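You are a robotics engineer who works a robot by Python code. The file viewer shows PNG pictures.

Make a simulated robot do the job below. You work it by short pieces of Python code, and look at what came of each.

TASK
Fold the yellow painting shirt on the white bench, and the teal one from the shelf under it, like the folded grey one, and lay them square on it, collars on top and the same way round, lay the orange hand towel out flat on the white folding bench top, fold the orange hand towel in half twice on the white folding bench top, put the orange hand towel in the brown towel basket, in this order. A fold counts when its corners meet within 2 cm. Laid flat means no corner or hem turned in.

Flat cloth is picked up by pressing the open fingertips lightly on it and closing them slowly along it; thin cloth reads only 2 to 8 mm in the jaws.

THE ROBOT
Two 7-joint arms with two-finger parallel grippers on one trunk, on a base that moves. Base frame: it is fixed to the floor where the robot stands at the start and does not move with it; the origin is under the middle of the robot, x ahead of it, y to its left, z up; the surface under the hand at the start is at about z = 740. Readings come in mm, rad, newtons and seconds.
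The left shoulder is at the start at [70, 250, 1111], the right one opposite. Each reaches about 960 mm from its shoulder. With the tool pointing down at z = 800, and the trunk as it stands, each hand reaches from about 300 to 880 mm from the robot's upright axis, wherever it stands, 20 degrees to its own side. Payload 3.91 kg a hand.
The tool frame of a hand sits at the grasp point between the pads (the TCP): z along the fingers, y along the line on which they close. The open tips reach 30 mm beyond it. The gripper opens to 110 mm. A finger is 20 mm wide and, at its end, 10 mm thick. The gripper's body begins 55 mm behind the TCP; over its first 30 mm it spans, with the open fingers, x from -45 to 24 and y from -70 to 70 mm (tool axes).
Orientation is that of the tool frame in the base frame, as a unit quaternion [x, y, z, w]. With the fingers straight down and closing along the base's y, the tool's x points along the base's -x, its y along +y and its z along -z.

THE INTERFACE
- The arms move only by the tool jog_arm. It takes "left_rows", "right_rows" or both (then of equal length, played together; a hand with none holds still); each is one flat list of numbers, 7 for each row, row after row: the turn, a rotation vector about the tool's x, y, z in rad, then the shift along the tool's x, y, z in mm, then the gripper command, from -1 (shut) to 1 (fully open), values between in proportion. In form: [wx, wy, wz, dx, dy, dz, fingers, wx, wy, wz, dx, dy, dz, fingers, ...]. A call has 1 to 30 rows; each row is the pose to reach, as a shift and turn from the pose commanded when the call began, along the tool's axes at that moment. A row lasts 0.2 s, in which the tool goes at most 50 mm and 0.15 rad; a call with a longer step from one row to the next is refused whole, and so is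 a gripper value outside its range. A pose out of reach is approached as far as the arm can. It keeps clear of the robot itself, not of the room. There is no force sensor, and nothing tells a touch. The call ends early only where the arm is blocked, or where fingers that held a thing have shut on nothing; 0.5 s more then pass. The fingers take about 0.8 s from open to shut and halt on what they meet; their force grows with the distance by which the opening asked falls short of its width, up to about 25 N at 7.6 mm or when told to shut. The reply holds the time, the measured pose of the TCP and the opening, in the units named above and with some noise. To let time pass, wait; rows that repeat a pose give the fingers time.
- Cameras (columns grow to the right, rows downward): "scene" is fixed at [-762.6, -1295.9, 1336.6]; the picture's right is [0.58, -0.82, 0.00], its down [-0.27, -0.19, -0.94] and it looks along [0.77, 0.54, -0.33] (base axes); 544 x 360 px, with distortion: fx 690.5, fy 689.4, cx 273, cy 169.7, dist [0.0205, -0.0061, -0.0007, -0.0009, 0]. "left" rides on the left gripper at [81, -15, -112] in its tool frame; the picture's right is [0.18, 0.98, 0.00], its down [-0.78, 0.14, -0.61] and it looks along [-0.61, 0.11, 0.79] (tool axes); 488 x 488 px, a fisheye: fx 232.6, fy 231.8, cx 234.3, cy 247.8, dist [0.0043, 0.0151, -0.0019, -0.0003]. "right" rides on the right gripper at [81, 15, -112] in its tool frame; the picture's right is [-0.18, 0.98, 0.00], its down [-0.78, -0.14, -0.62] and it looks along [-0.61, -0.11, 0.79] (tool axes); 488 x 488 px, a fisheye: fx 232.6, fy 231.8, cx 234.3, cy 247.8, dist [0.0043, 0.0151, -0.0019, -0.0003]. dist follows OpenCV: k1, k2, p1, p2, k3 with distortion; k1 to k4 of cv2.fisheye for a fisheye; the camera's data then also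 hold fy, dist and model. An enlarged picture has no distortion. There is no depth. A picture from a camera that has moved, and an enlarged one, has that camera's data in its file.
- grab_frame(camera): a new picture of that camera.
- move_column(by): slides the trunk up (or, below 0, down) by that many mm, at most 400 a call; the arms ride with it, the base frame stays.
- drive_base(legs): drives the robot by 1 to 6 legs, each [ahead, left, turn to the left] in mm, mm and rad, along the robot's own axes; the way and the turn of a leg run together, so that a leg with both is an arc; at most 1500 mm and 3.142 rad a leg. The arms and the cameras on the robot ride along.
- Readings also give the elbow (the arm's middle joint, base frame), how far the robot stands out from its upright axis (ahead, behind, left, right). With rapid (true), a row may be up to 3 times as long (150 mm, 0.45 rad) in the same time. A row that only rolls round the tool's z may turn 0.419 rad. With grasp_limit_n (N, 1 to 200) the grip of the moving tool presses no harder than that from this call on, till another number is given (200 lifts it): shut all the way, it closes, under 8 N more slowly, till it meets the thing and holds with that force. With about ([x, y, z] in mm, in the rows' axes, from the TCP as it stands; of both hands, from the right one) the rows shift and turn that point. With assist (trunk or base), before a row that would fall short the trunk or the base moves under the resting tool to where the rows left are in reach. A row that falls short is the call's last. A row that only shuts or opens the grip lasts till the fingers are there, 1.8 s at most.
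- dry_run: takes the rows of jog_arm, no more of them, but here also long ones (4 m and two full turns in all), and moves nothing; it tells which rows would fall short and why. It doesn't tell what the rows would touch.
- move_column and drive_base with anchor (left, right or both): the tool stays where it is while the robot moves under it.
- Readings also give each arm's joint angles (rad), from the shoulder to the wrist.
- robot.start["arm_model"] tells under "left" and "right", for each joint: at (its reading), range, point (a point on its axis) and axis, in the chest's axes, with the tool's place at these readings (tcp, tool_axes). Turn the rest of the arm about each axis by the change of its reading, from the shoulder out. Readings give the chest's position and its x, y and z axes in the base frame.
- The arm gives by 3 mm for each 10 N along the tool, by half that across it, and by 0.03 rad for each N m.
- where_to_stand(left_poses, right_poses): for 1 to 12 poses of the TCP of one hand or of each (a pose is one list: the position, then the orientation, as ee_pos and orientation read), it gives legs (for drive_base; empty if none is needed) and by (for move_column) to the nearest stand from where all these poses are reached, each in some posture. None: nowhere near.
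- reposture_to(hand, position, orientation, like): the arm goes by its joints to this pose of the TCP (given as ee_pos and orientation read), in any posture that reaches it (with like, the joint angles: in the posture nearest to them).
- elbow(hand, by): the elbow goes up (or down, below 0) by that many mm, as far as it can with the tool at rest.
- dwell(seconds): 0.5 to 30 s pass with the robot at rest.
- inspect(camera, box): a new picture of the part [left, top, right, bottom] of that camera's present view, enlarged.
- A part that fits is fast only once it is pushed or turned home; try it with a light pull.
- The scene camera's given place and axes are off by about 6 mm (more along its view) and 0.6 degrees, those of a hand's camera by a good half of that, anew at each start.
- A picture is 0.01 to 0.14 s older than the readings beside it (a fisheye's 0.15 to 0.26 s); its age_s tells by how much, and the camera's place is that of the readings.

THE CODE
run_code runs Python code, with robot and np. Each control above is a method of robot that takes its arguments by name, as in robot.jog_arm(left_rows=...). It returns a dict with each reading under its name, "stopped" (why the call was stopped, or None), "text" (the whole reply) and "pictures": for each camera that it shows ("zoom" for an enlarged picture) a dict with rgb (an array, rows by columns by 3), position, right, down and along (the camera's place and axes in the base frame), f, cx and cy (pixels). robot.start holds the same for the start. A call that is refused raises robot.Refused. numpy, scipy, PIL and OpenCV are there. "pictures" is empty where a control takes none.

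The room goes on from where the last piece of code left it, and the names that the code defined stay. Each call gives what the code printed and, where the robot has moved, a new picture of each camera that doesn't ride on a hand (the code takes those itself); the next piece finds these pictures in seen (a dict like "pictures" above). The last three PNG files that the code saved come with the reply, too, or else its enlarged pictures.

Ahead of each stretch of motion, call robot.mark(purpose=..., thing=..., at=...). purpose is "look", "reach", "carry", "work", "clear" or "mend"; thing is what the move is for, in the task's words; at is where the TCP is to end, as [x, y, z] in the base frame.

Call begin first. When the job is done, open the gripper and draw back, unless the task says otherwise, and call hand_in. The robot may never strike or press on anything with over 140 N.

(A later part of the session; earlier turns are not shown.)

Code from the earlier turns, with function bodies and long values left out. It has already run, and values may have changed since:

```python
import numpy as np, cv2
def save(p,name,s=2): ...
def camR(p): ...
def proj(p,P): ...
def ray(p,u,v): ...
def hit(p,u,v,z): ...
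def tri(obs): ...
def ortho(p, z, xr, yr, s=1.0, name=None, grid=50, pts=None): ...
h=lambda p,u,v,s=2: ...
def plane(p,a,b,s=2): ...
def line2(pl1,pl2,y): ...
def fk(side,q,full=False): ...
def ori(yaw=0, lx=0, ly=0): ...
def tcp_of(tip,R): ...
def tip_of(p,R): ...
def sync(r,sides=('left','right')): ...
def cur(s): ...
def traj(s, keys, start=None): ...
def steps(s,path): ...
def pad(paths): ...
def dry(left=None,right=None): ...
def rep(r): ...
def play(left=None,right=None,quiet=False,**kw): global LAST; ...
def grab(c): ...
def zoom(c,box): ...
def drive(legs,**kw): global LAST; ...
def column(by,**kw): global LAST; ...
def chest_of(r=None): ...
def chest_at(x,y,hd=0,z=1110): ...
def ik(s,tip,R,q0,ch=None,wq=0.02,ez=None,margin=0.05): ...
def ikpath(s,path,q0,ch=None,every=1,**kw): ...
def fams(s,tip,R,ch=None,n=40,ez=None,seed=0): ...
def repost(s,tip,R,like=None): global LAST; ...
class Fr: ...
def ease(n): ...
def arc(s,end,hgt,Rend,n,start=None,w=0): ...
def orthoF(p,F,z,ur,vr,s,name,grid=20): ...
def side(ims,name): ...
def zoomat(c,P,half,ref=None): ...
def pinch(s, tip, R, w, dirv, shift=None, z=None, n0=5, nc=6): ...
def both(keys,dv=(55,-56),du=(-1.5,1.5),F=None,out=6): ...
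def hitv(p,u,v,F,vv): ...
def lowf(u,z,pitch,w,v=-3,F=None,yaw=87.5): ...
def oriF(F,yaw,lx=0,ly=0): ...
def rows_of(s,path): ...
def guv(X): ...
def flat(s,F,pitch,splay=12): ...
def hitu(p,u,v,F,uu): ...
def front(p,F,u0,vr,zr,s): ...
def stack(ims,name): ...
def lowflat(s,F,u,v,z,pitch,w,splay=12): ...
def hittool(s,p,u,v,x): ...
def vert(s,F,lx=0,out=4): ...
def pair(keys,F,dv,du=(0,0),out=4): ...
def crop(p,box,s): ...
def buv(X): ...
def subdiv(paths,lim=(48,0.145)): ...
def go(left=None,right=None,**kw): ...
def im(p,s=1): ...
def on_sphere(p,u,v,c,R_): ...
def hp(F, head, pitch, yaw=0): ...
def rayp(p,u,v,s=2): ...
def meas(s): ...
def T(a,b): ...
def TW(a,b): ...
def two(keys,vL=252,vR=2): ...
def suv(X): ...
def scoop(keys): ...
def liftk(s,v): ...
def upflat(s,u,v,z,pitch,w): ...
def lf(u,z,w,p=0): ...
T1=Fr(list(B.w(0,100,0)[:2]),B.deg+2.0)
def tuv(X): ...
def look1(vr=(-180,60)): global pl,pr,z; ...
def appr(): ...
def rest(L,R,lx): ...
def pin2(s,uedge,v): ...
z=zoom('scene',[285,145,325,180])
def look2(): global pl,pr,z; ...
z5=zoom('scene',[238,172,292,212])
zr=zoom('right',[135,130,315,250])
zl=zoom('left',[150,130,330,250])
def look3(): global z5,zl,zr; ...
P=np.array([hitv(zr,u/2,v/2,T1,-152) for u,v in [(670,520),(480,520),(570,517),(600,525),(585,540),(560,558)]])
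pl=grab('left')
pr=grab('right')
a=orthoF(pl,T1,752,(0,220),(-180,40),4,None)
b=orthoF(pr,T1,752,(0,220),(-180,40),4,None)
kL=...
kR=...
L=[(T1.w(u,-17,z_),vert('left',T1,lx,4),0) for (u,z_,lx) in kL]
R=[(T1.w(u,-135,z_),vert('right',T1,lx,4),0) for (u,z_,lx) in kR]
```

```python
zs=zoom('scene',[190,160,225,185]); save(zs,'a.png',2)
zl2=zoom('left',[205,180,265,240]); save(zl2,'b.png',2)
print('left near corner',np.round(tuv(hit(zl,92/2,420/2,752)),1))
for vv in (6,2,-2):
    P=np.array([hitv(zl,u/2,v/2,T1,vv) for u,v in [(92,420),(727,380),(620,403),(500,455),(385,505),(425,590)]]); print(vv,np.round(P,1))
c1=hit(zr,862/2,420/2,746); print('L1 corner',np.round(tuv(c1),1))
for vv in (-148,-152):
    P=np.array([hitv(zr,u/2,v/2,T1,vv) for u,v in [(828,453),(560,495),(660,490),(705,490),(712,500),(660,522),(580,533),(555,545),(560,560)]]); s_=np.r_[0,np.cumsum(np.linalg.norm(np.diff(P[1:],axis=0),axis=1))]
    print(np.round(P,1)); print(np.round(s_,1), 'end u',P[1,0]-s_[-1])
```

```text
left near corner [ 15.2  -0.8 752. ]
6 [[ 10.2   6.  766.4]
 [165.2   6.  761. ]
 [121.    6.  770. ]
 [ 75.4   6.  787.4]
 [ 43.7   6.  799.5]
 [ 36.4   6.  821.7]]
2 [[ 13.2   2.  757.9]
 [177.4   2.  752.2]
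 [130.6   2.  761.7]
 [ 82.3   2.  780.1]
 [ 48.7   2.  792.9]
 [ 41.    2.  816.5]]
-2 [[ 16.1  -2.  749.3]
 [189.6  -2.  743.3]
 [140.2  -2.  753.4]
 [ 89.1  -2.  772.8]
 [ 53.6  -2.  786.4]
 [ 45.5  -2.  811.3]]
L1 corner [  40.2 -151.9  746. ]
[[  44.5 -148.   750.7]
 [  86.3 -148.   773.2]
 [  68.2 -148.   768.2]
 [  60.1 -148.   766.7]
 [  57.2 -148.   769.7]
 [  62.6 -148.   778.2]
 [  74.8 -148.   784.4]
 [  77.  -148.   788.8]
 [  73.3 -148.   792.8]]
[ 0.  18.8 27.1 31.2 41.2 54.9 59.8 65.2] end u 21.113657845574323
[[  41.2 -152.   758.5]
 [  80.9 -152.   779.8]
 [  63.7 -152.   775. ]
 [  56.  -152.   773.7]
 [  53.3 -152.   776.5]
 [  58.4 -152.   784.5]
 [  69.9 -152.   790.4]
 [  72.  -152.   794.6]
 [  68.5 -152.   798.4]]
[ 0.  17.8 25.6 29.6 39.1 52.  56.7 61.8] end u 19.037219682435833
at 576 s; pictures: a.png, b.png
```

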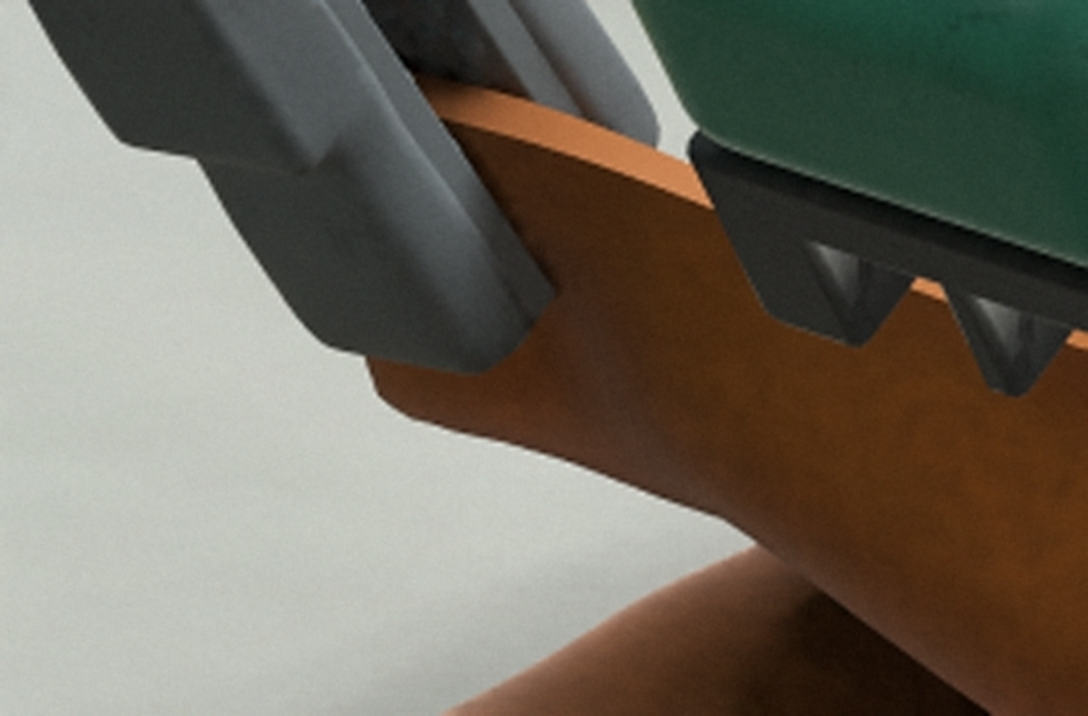

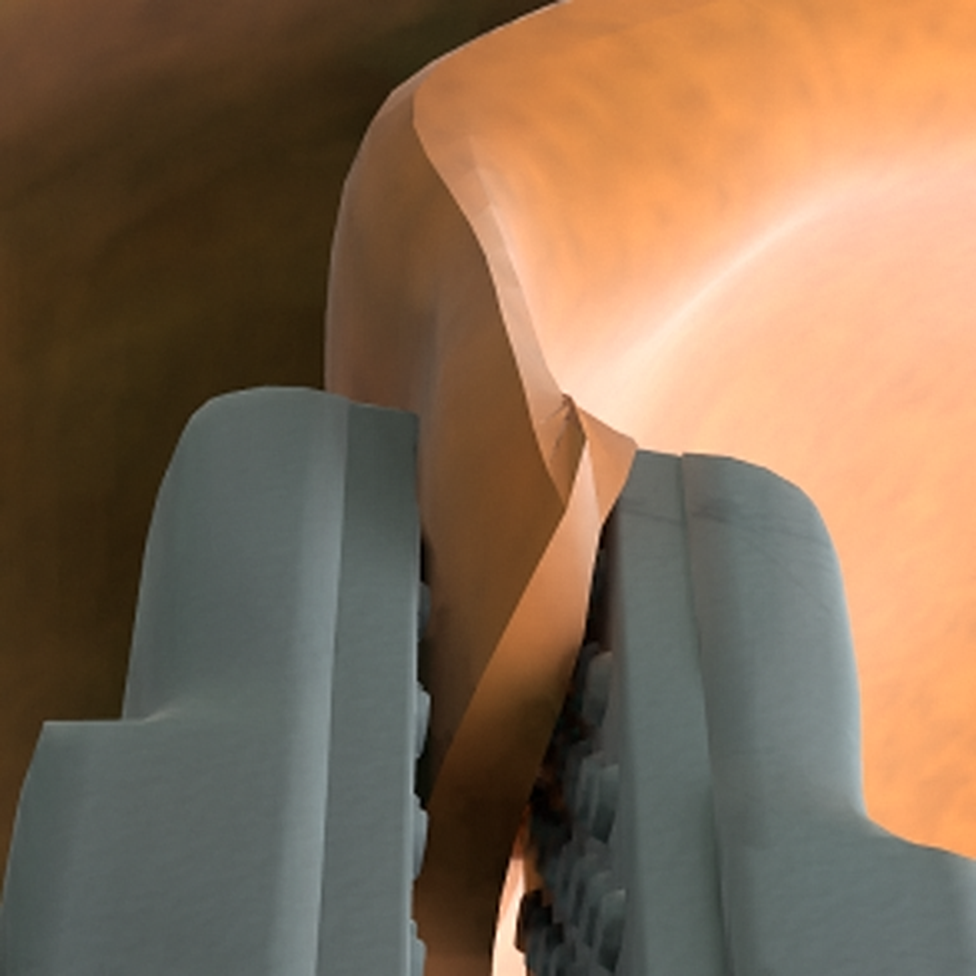

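```python
pl=grab('left'); pr=grab('right')
a=orthoF(pl,T1,752,(0,220),(-180,40),4,None); b=orthoF(pr,T1,752,(0,220),(-180,40),4,None); side([a,b],'c.png')
z6=zoom('scene',[238,172,292,212]); save(z6,'a.png',2)
zr2=zoom('right',[160,165,300,255]); save(zr2,'b.png',2)
```

```text
at 576 s; pictures: c.png, a.png, b.png
```

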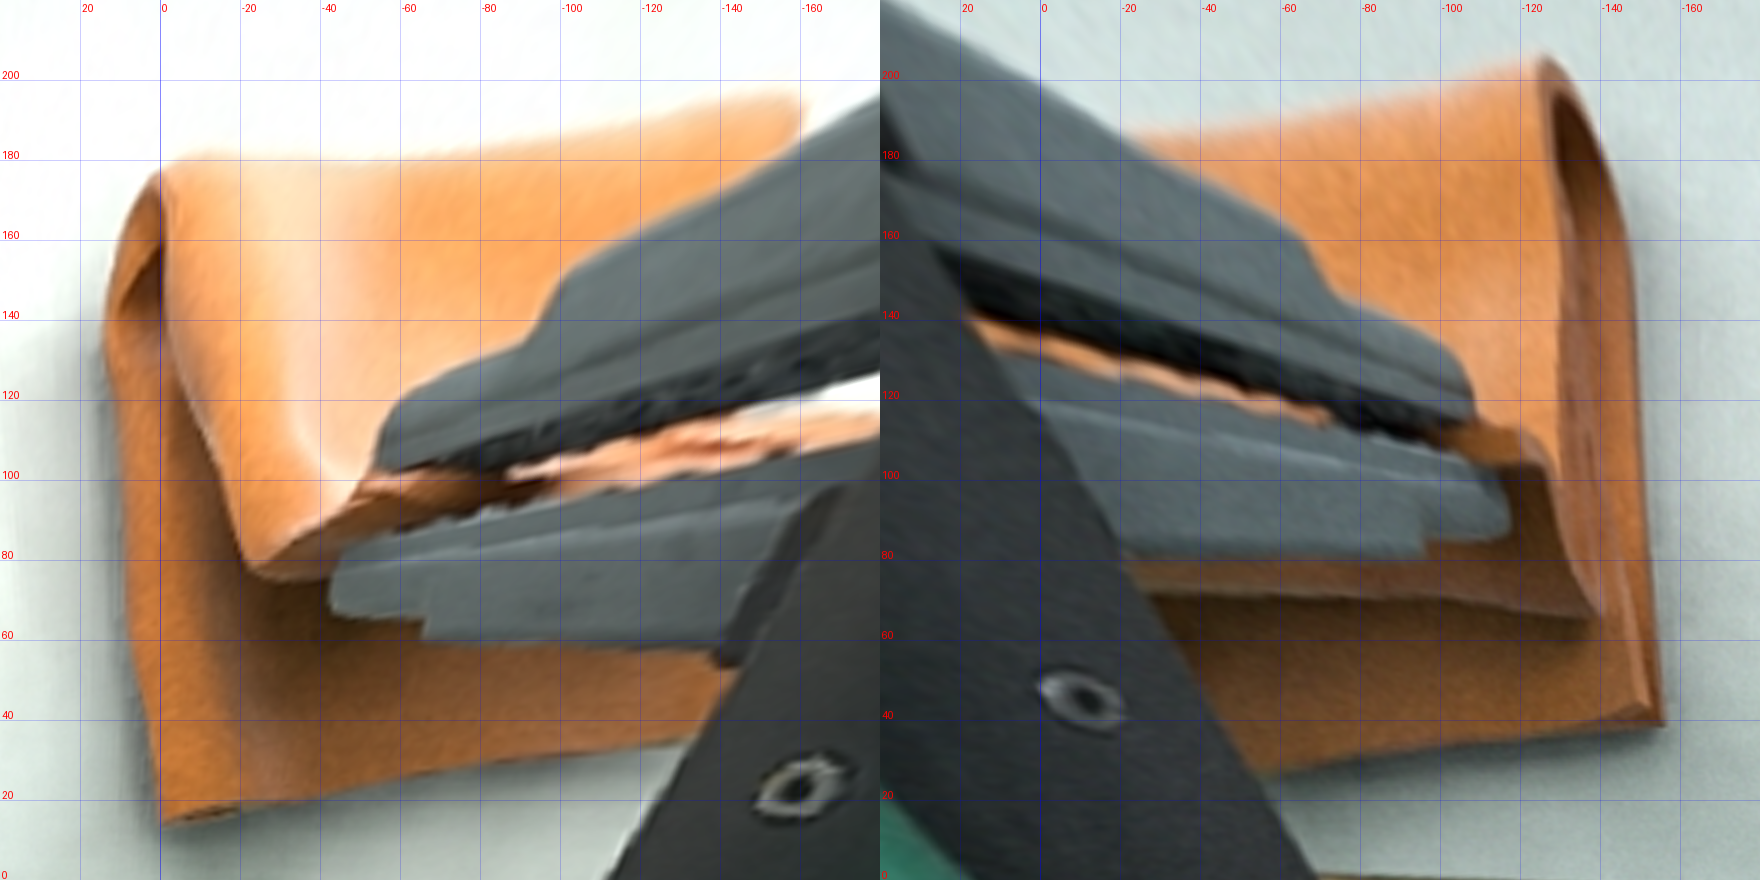

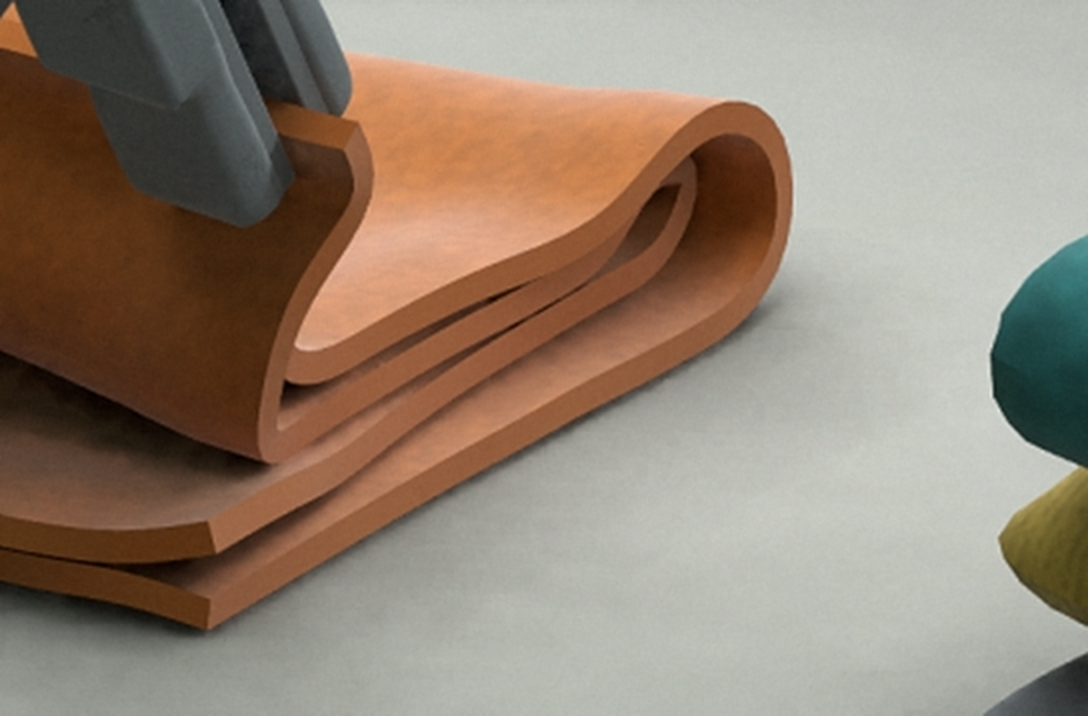

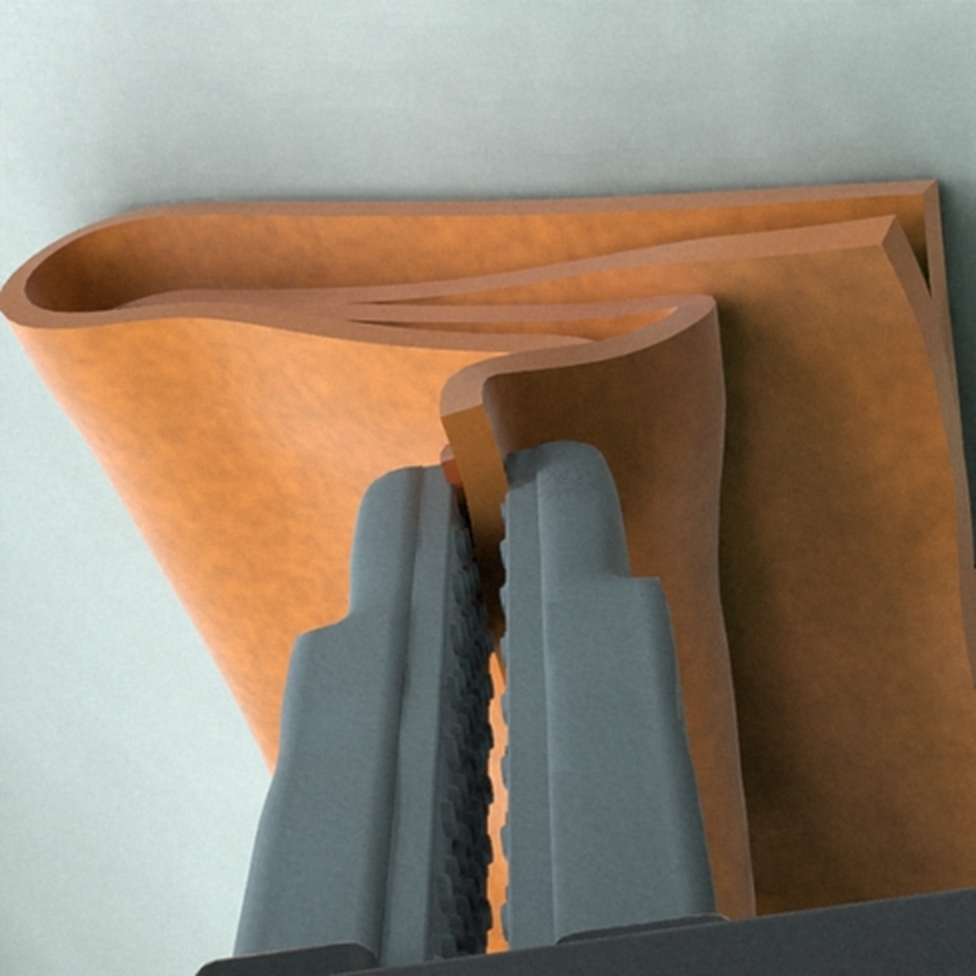

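```python
def tri2(ps_,a,ph,b,off):
    o1=np.array(ps_['position'],float)+off; d1=ray(ps_,a[0]/2,a[1]/2); o2=np.array(ph['position'],float); d2=ray(ph,b[0]/2,b[1]/2)
    d1=d1/np.linalg.norm(d1); d2=d2/np.linalg.norm(d2)
    t=np.linalg.lstsq(np.c_[d1,-d2],o2-o1,rcond=None)[0]; X1=o1+t[0]*d1; X2=o2+t[1]*d2
    return np.round(np.r_[T1.uv(X2),X2[2]],1),round(float(np.linalg.norm(X1-X2)),1)
OFF=hit(zr2,925/2,192/2,746)-hit(z6,209/2,598/2,746); print(OFF)
for nm,a,b in [('L1',(209,598),(925,192)),('L2',(209,520),(882,245)),('L3',(347,150),(483,403)),('L3b',(360,122),(443,417)),('bend',(268,460),(712,300)),('curve',(360,190),(487,378)),('loop',(792,190),(0,300))]:
    print(nm,tri2(z6,a,zr2,b,OFF))
```

```text
[10.29443691 13.33152714  0.        ]
L1 (array([  41.7, -152.1,  746. ]), 0.0)
L2 (array([  42.6, -150.8,  756. ]), 0.6)
L3 (array([  65.5, -153.9,  798.9]), 1.8)
L3b (array([  68.6, -153.5,  801.6]), 1.8)
bend (array([  64.3, -142. ,  755. ]), 1.6)
curve (array([  70.3, -151.9,  791.6]), 2.0)
loop (array([ 214.3, -123.4,  745.4]), 5.6)
at 576 s; pictures: none, as the robot has not moved
```

```python
T2=Fr(T1.w(0.07,-1.94)[:2] if len(T1.w(0.07,-1.94))>2 else T1.w(0.07,-1.94),T1.deg+5.5)
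for s in ('left','right'): print(np.round(T2.uv(cur(s)[0]),1))
kL=[(62,820,-30),(88,847,-25),(116,870,-20),(142,886,-15),(159,892,-12)]
kR=[(72,816,-30),(99,845,-25),(128,871,-20),(155,890,-15),(173,897,-12)]
def Fm(k): return Fr(T2.o,T1.deg+5.5*k)
L=[(T2.w(u,-20,z_),vert('left',Fm((i+1)/5),lx,4),0) for i,(u,z_,lx) in enumerate(kL)]
R=[(T2.w(u,-138,z_),vert('right',Fm((i+1)/5),lx,4),0) for i,(u,z_,lx) in enumerate(kR)]
robot.mark(purpose='mend',thing='orange hand towel second fold',at=[float(x) for x in tcp_of(*L[-1][:2])])
r=go(L,R)
z5=zoom('scene',[180,130,305,220]); save(z5,'a.png',2)
zr=zoom('right',[150,100,350,260]); save(zr,'b.png',2)
zl=zoom('left',[120,100,320,260]); save(zl,'c.png',2)
```

```text
Traceback (most recent call last):
  File "code219", line 1, in <module>
    T2=Fr(T1.w(0.07,-1.94)[:2] if len(T1.w(0.07,-1.94))>2 else T1.w(0.07,-1.94),T1.deg+5.5)
                                      ~~~~^^^^^^^^^^^^
TypeError: Fr.w() missing 1 required positional argument: 'z'
at 576 s; pictures: none, as the robot has not moved
```

```python
T2=Fr(T1.w(0.07,-1.94,0)[:2],T1.deg+5.5)
for s in ('left','right'): print(np.round(T2.uv(cur(s)[0]),1))
kL=[(62,820,-30),(88,847,-25),(116,870,-20),(142,886,-15),(159,892,-12)]
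kR=[(72,816,-30),(99,845,-25),(128,871,-20),(155,890,-15),(173,897,-12)]
def Fm(k): return Fr(T2.o,T1.deg+5.5*k)
L=[(T2.w(u,-20,z_),vert('left',Fm((i+1)/5),lx,4),0) for i,(u,z_,lx) in enumerate(kL)]
R=[(T2.w(u,-138,z_),vert('right',Fm((i+1)/5),lx,4),0) for i,(u,z_,lx) in enumerate(kR)]
robot.mark(purpose='mend',thing='orange hand towel second fold',at=[float(x) for x in tcp_of(*L[-1][:2])])
r=go(L,R)
z5=zoom('scene',[180,130,305,220]); save(z5,'a.png',2)
zr=zoom('right',[150,100,350,260]); save(zr,'b.png',2)
zl=zoom('left',[120,100,320,260]); save(zl,'c.png',2)
```

```text
[ 48.3 -19.8]
[  55.9 -139.1]
rows 5 {'left': [39.93, 0.089], 'right': [42.108, 0.09]}
every row is in reach
left tip [ 497.8 -269.   892.1] err [-0.1 -0.3  0.1] rot err 0.001 w 6.6 q [ 1.48  0.35 -1.47  1.83  1.29 -1.58 -0.03] elb [ 388.  108. 1077.]
right tip [ 521.5 -384.5  897. ] err [-0.2  0.6  0. ] rot err 0.004 w 3.9 q [ 1.48  0.67 -1.45  1.92  1.36 -1.5  -0.41] elb [ 335. -746. 1084.]
t 577.7 base [-59.9, -266.0, 0.0] chest [-56.3, -264.3, 1110.7] stopped None
at 578 s; pictures: scene, a.png, b.png, c.png
```

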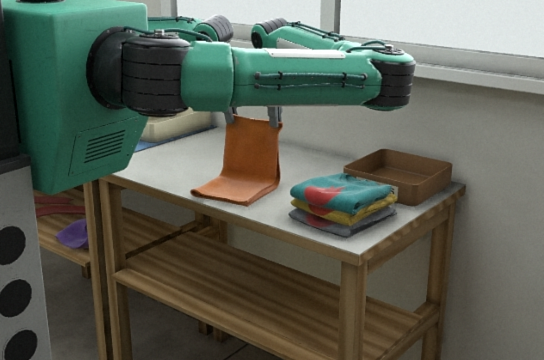

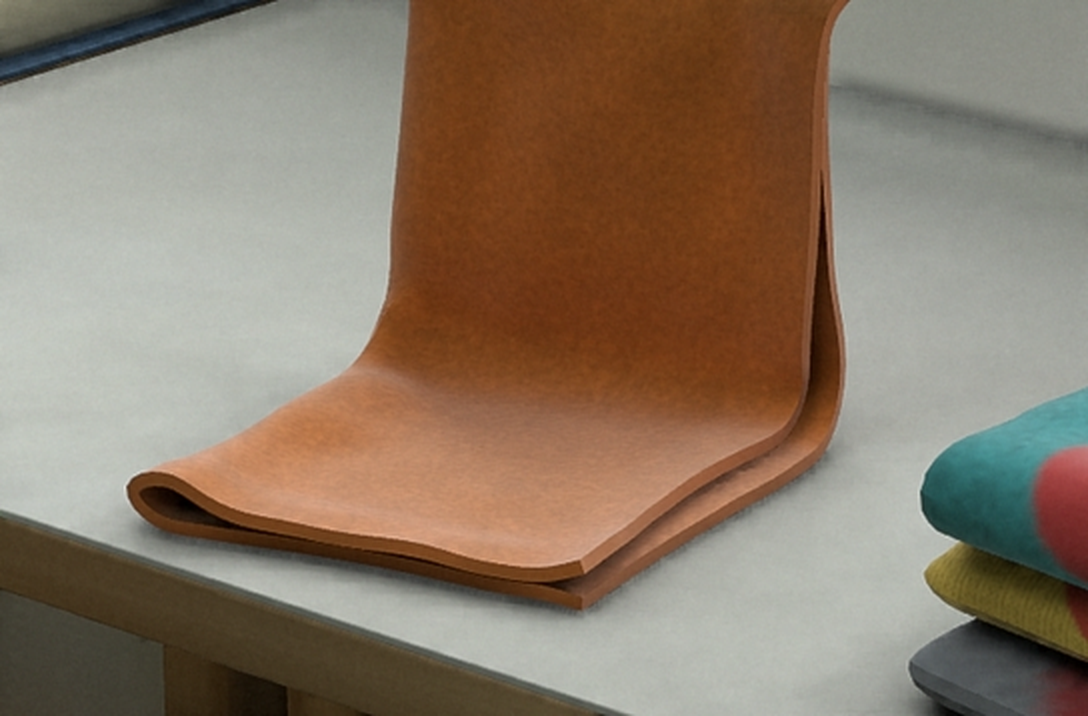

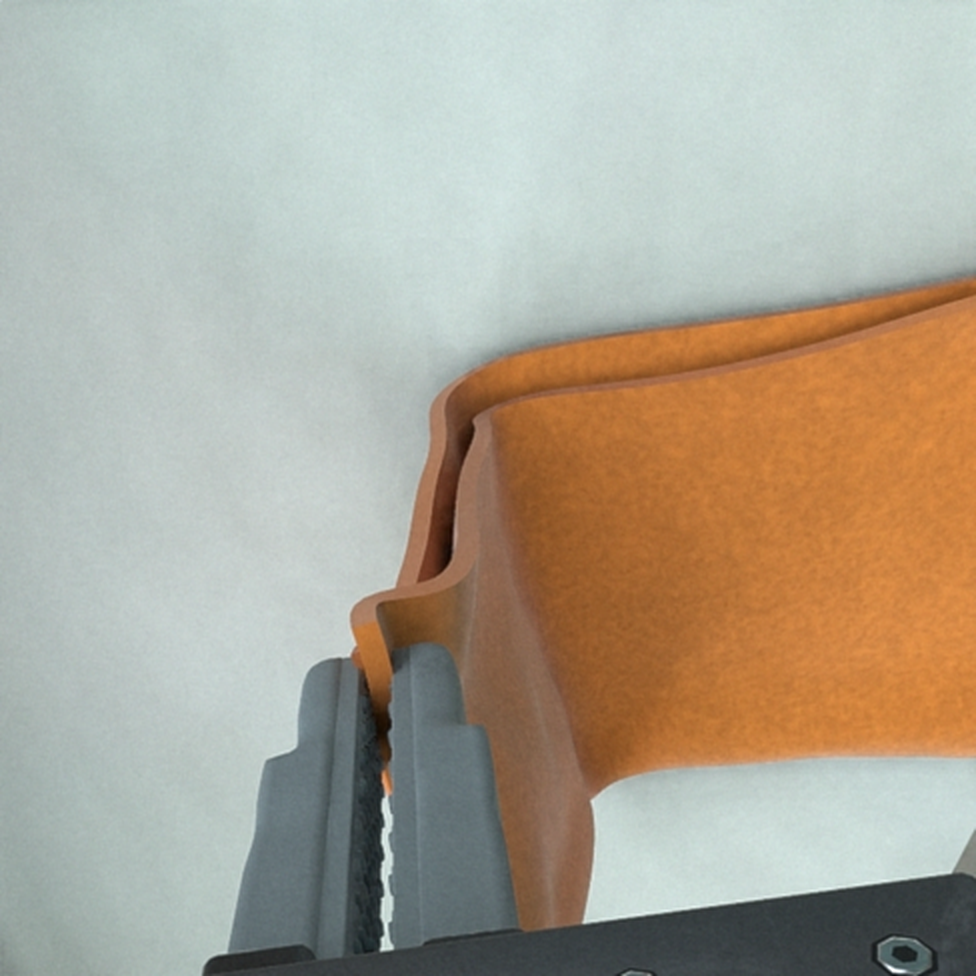

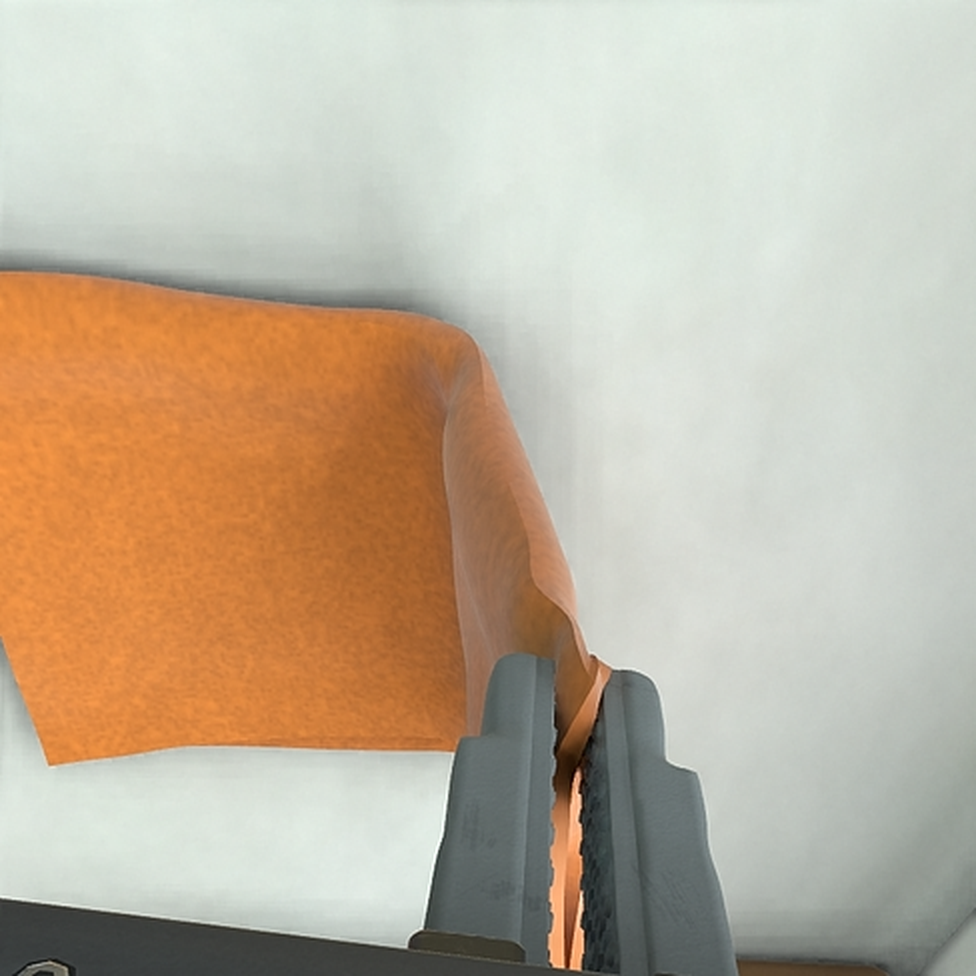

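```python
pl=grab('left'); pr=grab('right')
a=orthoF(pl,T2,750,(-10,210),(-180,40),4,None); b=orthoF(pr,T2,750,(-10,210),(-180,40),4,None); side([a,b],'c.png')
print('scene near-left',np.round(T2.uv(hit(z5,128/2,490/2,752)),1),' near-right',np.round(T2.uv(hit(z5,581/2,595/2,746)),1))
```

```text
scene near-left [  8.2 -16.4]  near-right [  19.6 -165.7]
at 578 s; pictures: c.png
```

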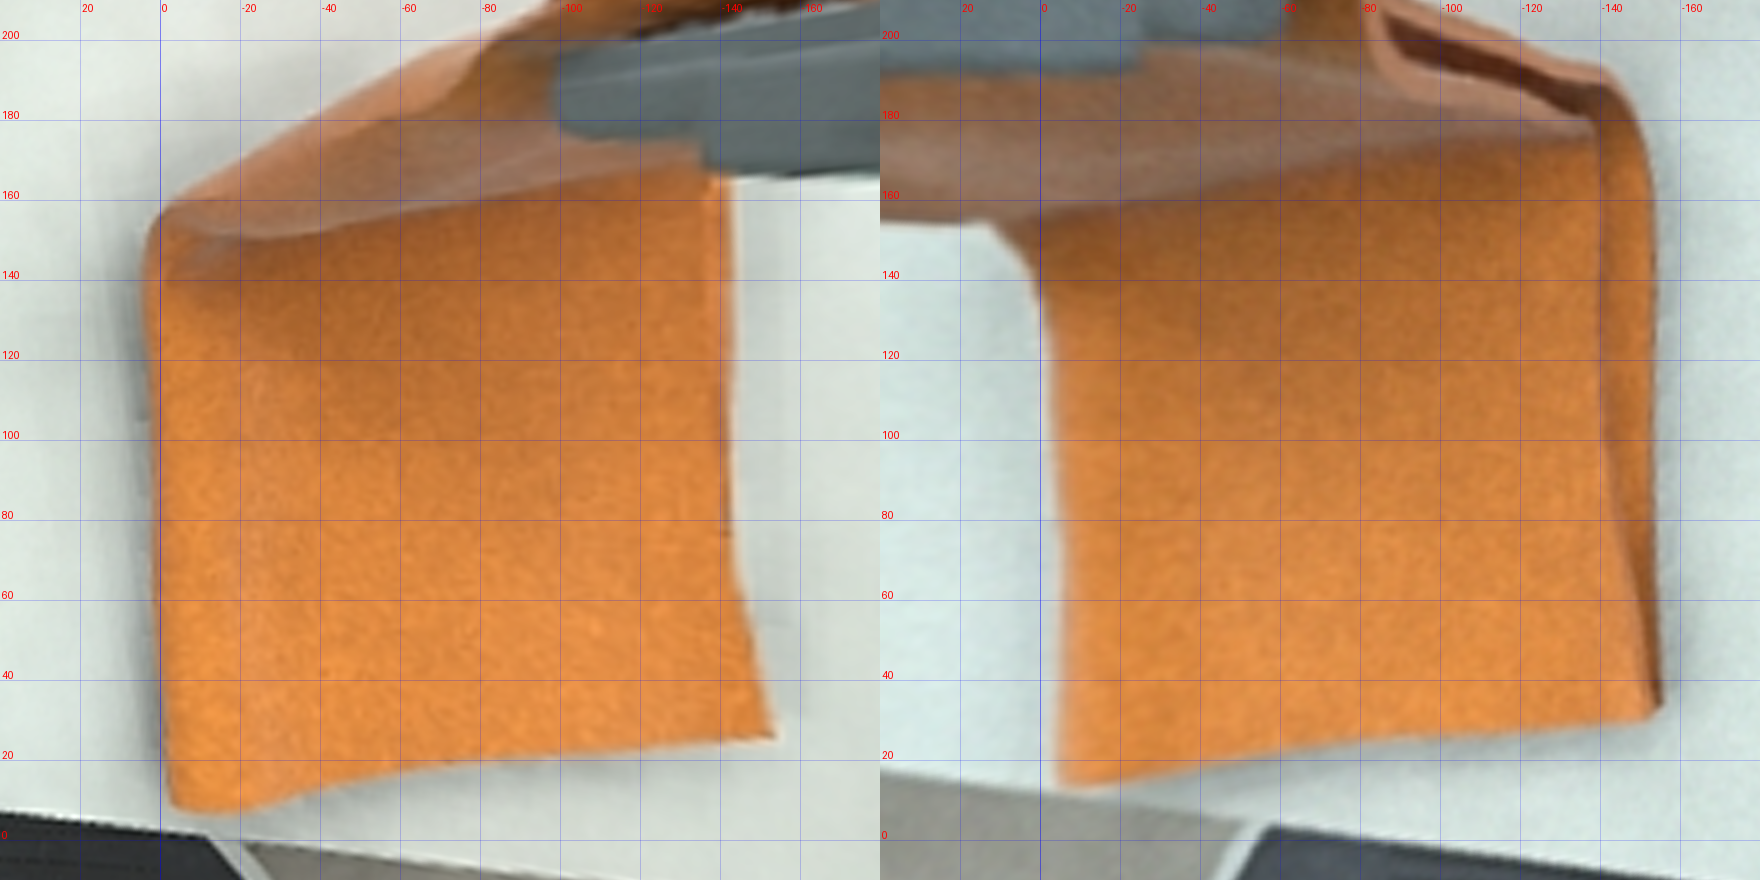

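```python
kL=[(152,-21,886,-14),(140,-23,875,-17),(120,-27,859,-21),(98,-30,844,-25),(78,-31,829,-28),(62,-30,813,-31),(52,-27,799,-33)]
kR=[(166,-139,891,-14),(154,-141,879,-17),(134,-145,862,-21),(112,-148,846,-25),(92,-149,830,-28),(76,-148,813,-31),(65,-145,797,-33)]
L=[(T2.w(u,v,z_),vert('left',T2,lx,4),0) for (u,v,z_,lx) in kL]
R=[(T2.w(u,v,z_),vert('right',T2,lx,4),0) for (u,v,z_,lx) in kR]
robot.mark(purpose='work',thing='orange hand towel second fold',at=[float(x) for x in tcp_of(T2.w(32,-22,773),vert('left',T2,-42,4))])
r=go(L,R)
def look4():
    global z6,zr2,zl,pl,pr
    z6=zoom('scene',[225,168,292,214]); save(z6,'a.png',2)
    zr2=zoom('right',[140,150,320,255]); zl=zoom('left',[150,130,350,250]); side([im(zl,2),im(zr2,2)],'b.png')
    pl=grab('left'); pr=grab('right')
    a=orthoF(pl,T2,750,(-10,210),(-180,40),4,None); b=orthoF(pr,T2,750,(-10,210),(-180,40),4,None); side([a,b],'c.png')
look4()
```

```text
rows 7 {'left': [28.84, 0.07], 'right': [29.397, 0.07]}
every row is in reach
left tip [ 391.2 -285.2  799.6] err [-0.6 -0.6  0.6] rot err 0.004 w 6.6 q [ 1.34  0.25 -1.76  2.18  0.7  -1.7   0.45] elb [ 389.   69. 1019.]
right tip [ 413.2 -400.5  797.1] err [-1.4  0.6  0.1] rot err 0.006 w 3.9 q [ 1.23  0.83 -1.66  2.39  0.59 -1.41 -0.01] elb [ 278. -794. 1013.]
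t 580.1 base [-59.9, -266.0, 0.0] chest [-57.4, -264.6, 1110.4] stopped None
at 580 s; pictures: scene, a.png, b.png, c.png
```

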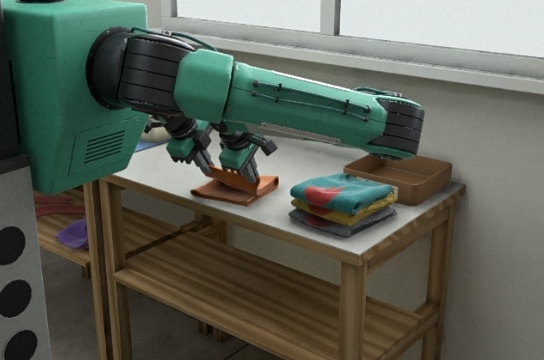

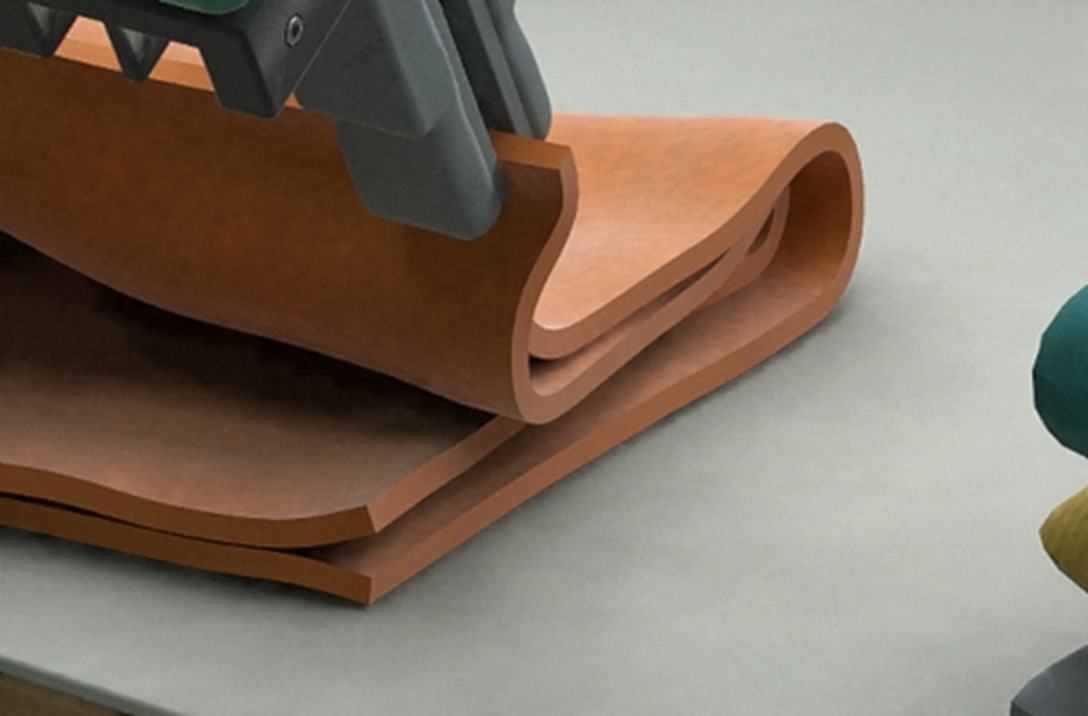

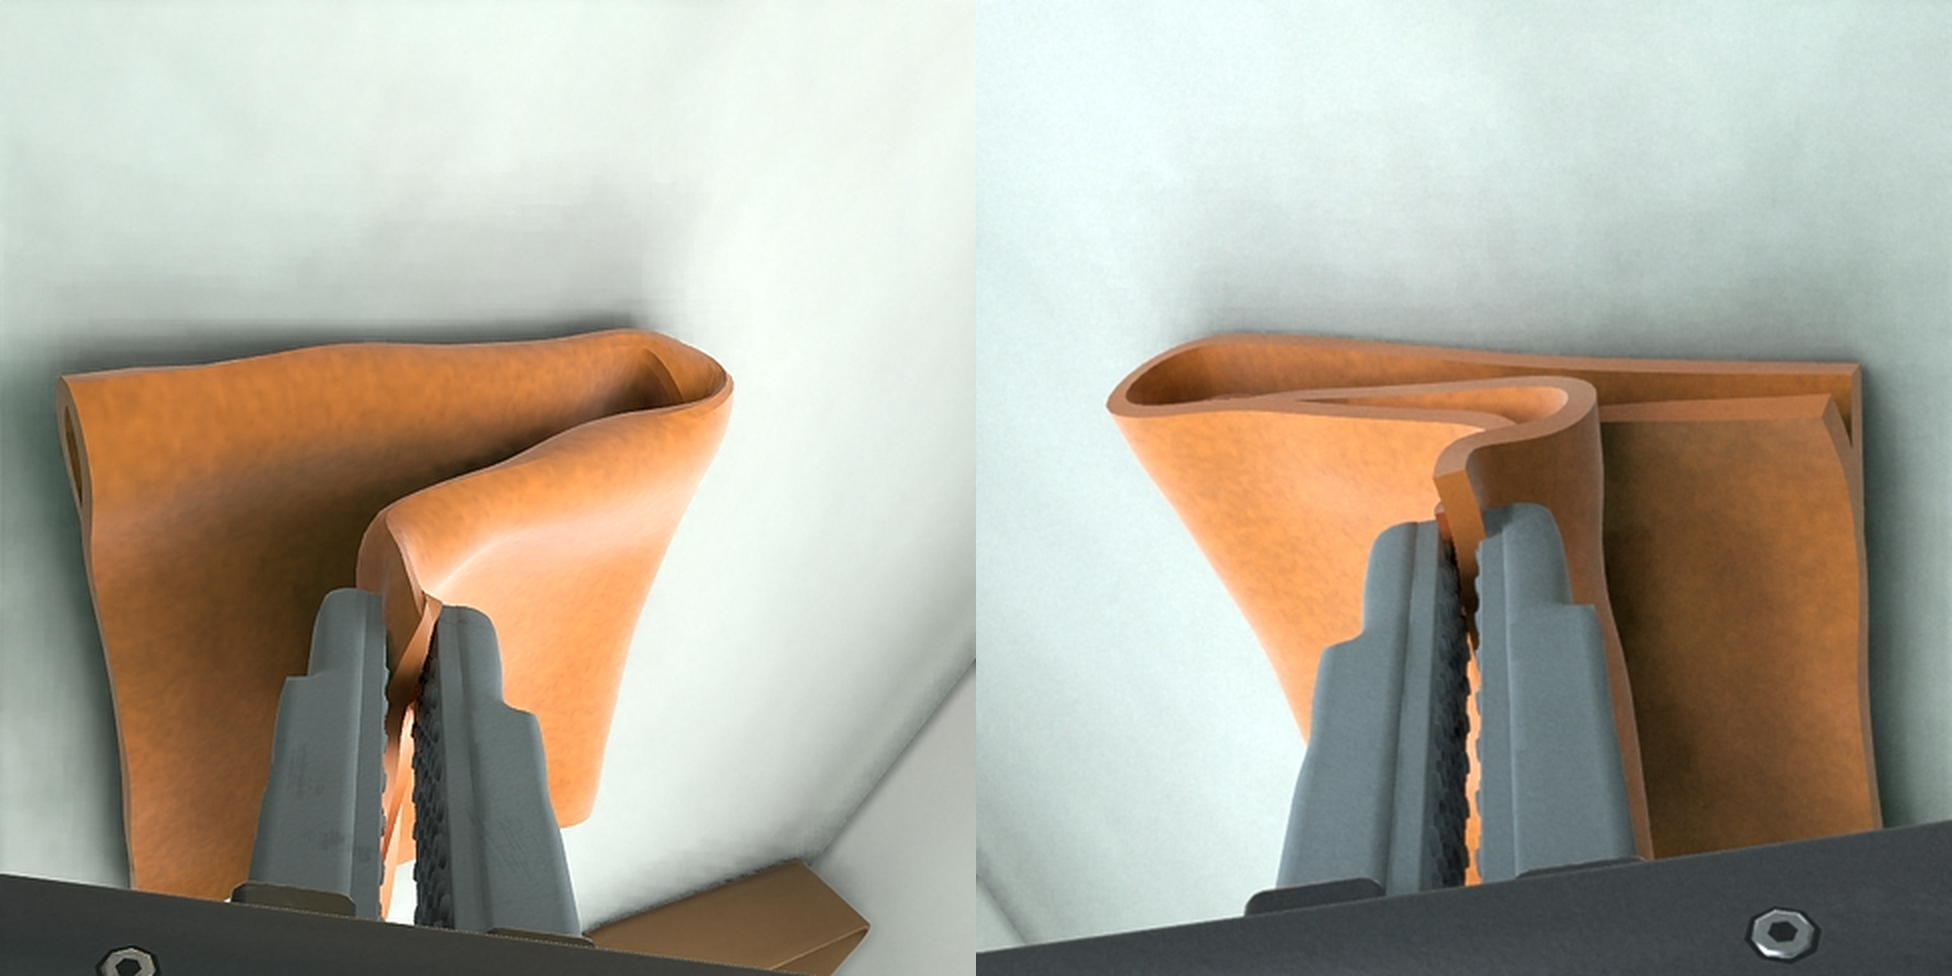

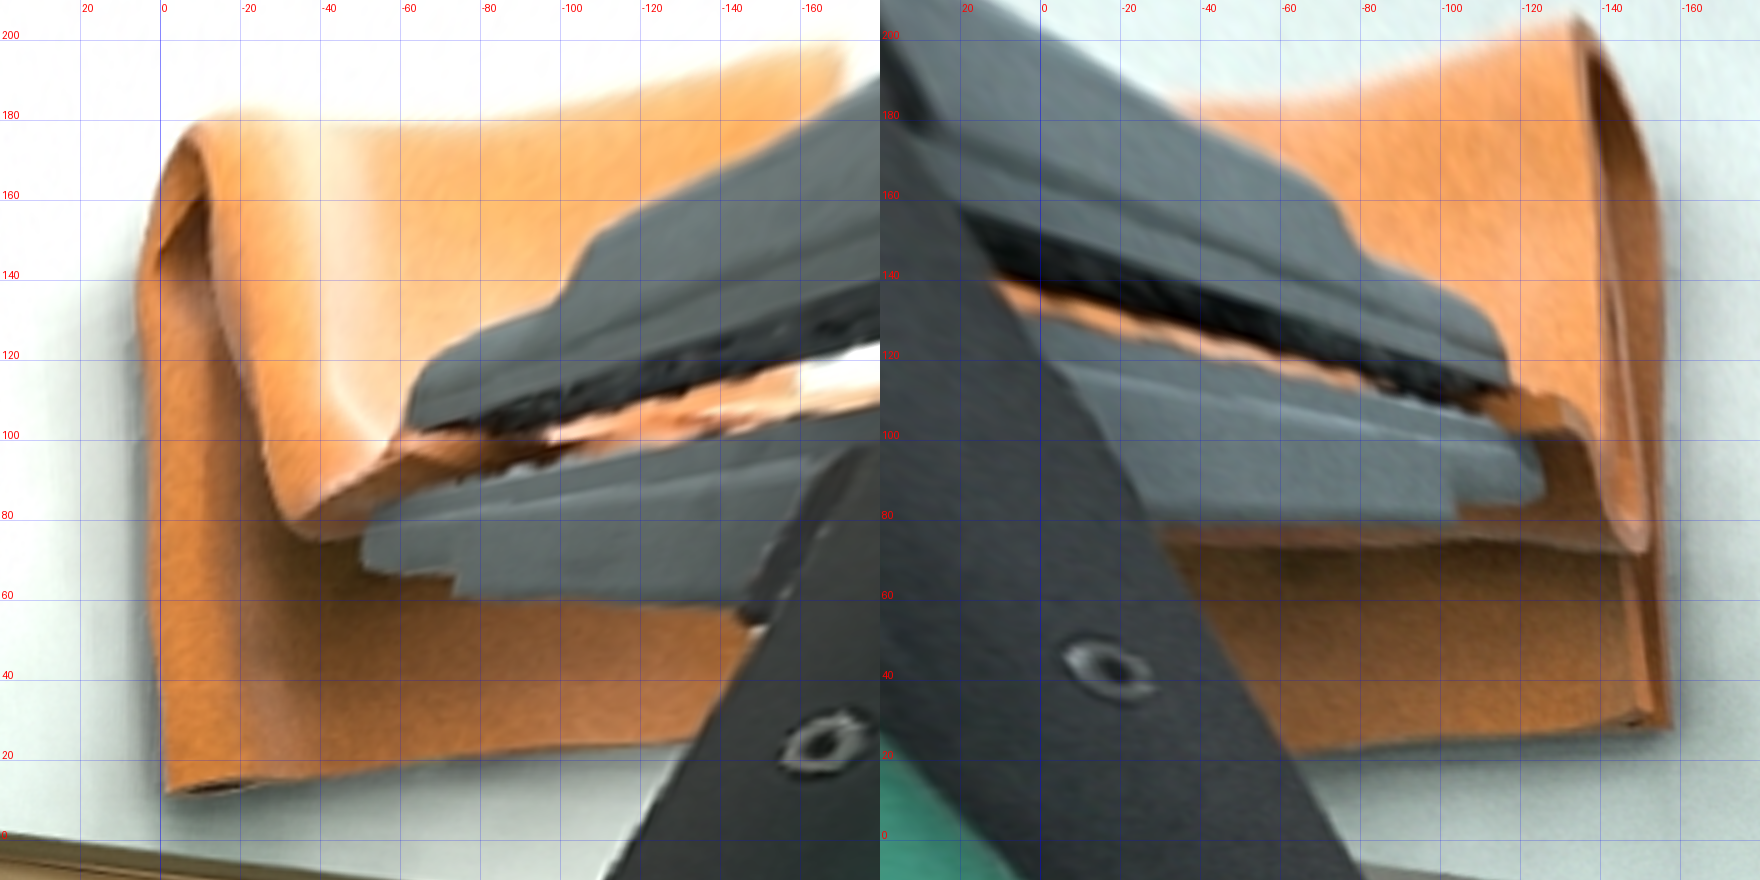

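```python
def tri2(ps_,a,ph,b,off,F=T2):
    o1=np.array(ps_['position'],float)+off; d1=ray(ps_,a[0]/2,a[1]/2); o2=np.array(ph['position'],float); d2=ray(ph,b[0]/2,b[1]/2)
    d1=d1/np.linalg.norm(d1); d2=d2/np.linalg.norm(d2)
    t=np.linalg.lstsq(np.c_[d1,-d2],o2-o1,rcond=None)[0]; X1=o1+t[0]*d1; X2=o2+t[1]*d2
    return np.round(np.r_[F.uv(X2),X2[2]],1),round(float(np.linalg.norm(X1-X2)),1)
o=976
OFF=hit(zr2,(1852-o)/2,375/2,746)-hit(z6,370/2,575/2,746); print(OFF)
for nm,a,b in [('L1',(370,575),(1852,375)),('L2',(367,505),(1820,418)),('L3',(560,170),(1465,470)),('L3b',(571,147),(1435,478)),('bend',(530,420),(1588,380)),('bend2',(513,365),(1597,408)),('curve',(565,215),(1468,452))]:
    print(nm,tri2(z6,a,zr2,(b[0]-o,b[1]),OFF))
print('left near corner',np.round(T2.uv(hit(zl,68/2,378/2,752)),1))
for vv in (0,-4,-8,-12):
    P=np.array([hitv(zl,u/2,v/2,T2,vv) for u,v in [(733,380),(620,412),(500,462),(385,508),(425,590)]]); print(vv,np.round(P,1).tolist())
```

```text
[ 9.54282002 13.39908781  0.        ]
L1 (array([  29.5, -153.8,  746. ]), 0.0)
L2 (array([  30.6, -152.2,  756.3]), 0.5)
L3 (array([  61.1, -165.3,  800.6]), 1.5)
L3b (array([  64.1, -165.2,  803.1]), 1.6)
bend (array([  67.7, -155.7,  757.6]), 1.5)
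bend2 (array([  59.4, -157.9,  769.6]), 1.6)
curve (array([  67.9, -161.5,  790.8]), 1.8)
left near corner [12.5 -1.3]
0 [[159.0, 0.0, 765.0], [111.7, 0.0, 777.3], [70.2, -0.0, 792.4], [41.4, 0.0, 802.5], [34.9, -0.0, 823.0]]
-4 [[171.4, -4.0, 756.0], [121.1, -4.0, 769.1], [77.0, -4.0, 785.2], [46.3, -4.0, 796.0], [39.4, -4.0, 817.8]]
-8 [[183.8, -8.0, 747.0], [130.5, -8.0, 760.9], [83.7, -8.0, 778.0], [51.2, -8.0, 789.4], [43.9, -8.0, 812.5]]
-12 [[196.1, -12.0, 738.1], [139.9, -12.0, 752.7], [90.5, -12.0, 770.7], [56.1, -12.0, 782.8], [48.4, -12.0, 807.2]]
at 580 s; pictures: none, as the robot has not moved
```

```python
nl=T2.w(13,-1.5,0)[:2]; dg=T2.deg+5.3
T3=Fr(nl,dg); T3=Fr(T3.w(-13,1.5,0)[:2],dg)
print(np.round(T3.uv(T2.w(13,-1.5,0)),1),np.round(T3.uv(T2.w(27.5,-153.5,0)),1))
for s in ('left','right'): print(np.round(T3.uv(cur(s)[0]),1))
def Fk(k): return Fr(T2.o,T2.deg+5.3*k)
kL=[(62,-27,818,-30),(84,-26,850,-25),(102,-24,884,-19),(104,-22,916,-14),(92,-20,946,-10),(76,-18,970,-7),(68,-18,982,-6)]
kR=[(64,-145,818,-30),(85,-144,852,-25),(103,-142,888,-19),(105,-140,921,-14),(93,-138,952,-10),(77,-136,976,-7),(69,-136,988,-6)]
n=len(kL)
L=[(T3.w(u,v,z_),vert('left',Fk((i+1)/n),lx,4),0) for i,(u,v,z_,lx) in enumerate(kL)]
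R=[(T3.w(u,v,z_),vert('right',Fk((i+1)/n),lx,4),0) for i,(u,v,z_,lx) in enumerate(kR)]
robot.mark(purpose='mend',thing='orange hand towel second fold',at=[float(x) for x in tcp_of(*L[-1][:2])])
r=go(L,R)
z5=zoom('scene',[150,80,330,220]); save(z5,'a.png',2)
pl=grab('left'); pr=grab('right'); side([im(pl,2),im(pr,2)],'b.png')
a=orthoF(pl,T3,750,(-30,130),(-180,40),4,None); b=orthoF(pr,T3,750,(-30,130),(-180,40),4,None); side([a,b],'c.png')
```

```text
[13.  -1.5] [  13.4 -154.2]
[ 49.5 -30.5]
[  51.5 -149.2]
rows 7 {'left': [41.14, 0.105], 'right': [42.689, 0.106]}
every row is in reach
left tip [ 407.3 -269.6  982.2] err [-0.6 -0.5  0.2] rot err 0.010 w 6.6 q [ 1.6   0.34 -1.35  2.    1.56 -1.73  0.24] elb [ 390.  104. 1126.]
right tip [ 428.7 -384.1  988.4] err [-0.9  0.9  0.4] rot err 0.007 w 3.9 q [ 1.63  0.71 -1.36  2.1   1.66 -1.66 -0.35] elb [ 326. -758. 1134.]
t 582.0 base [-59.9, -266.0, 0.0] chest [-57.1, -264.3, 1110.4] stopped None
at 583 s; pictures: scene, a.png, b.png, c.png
```

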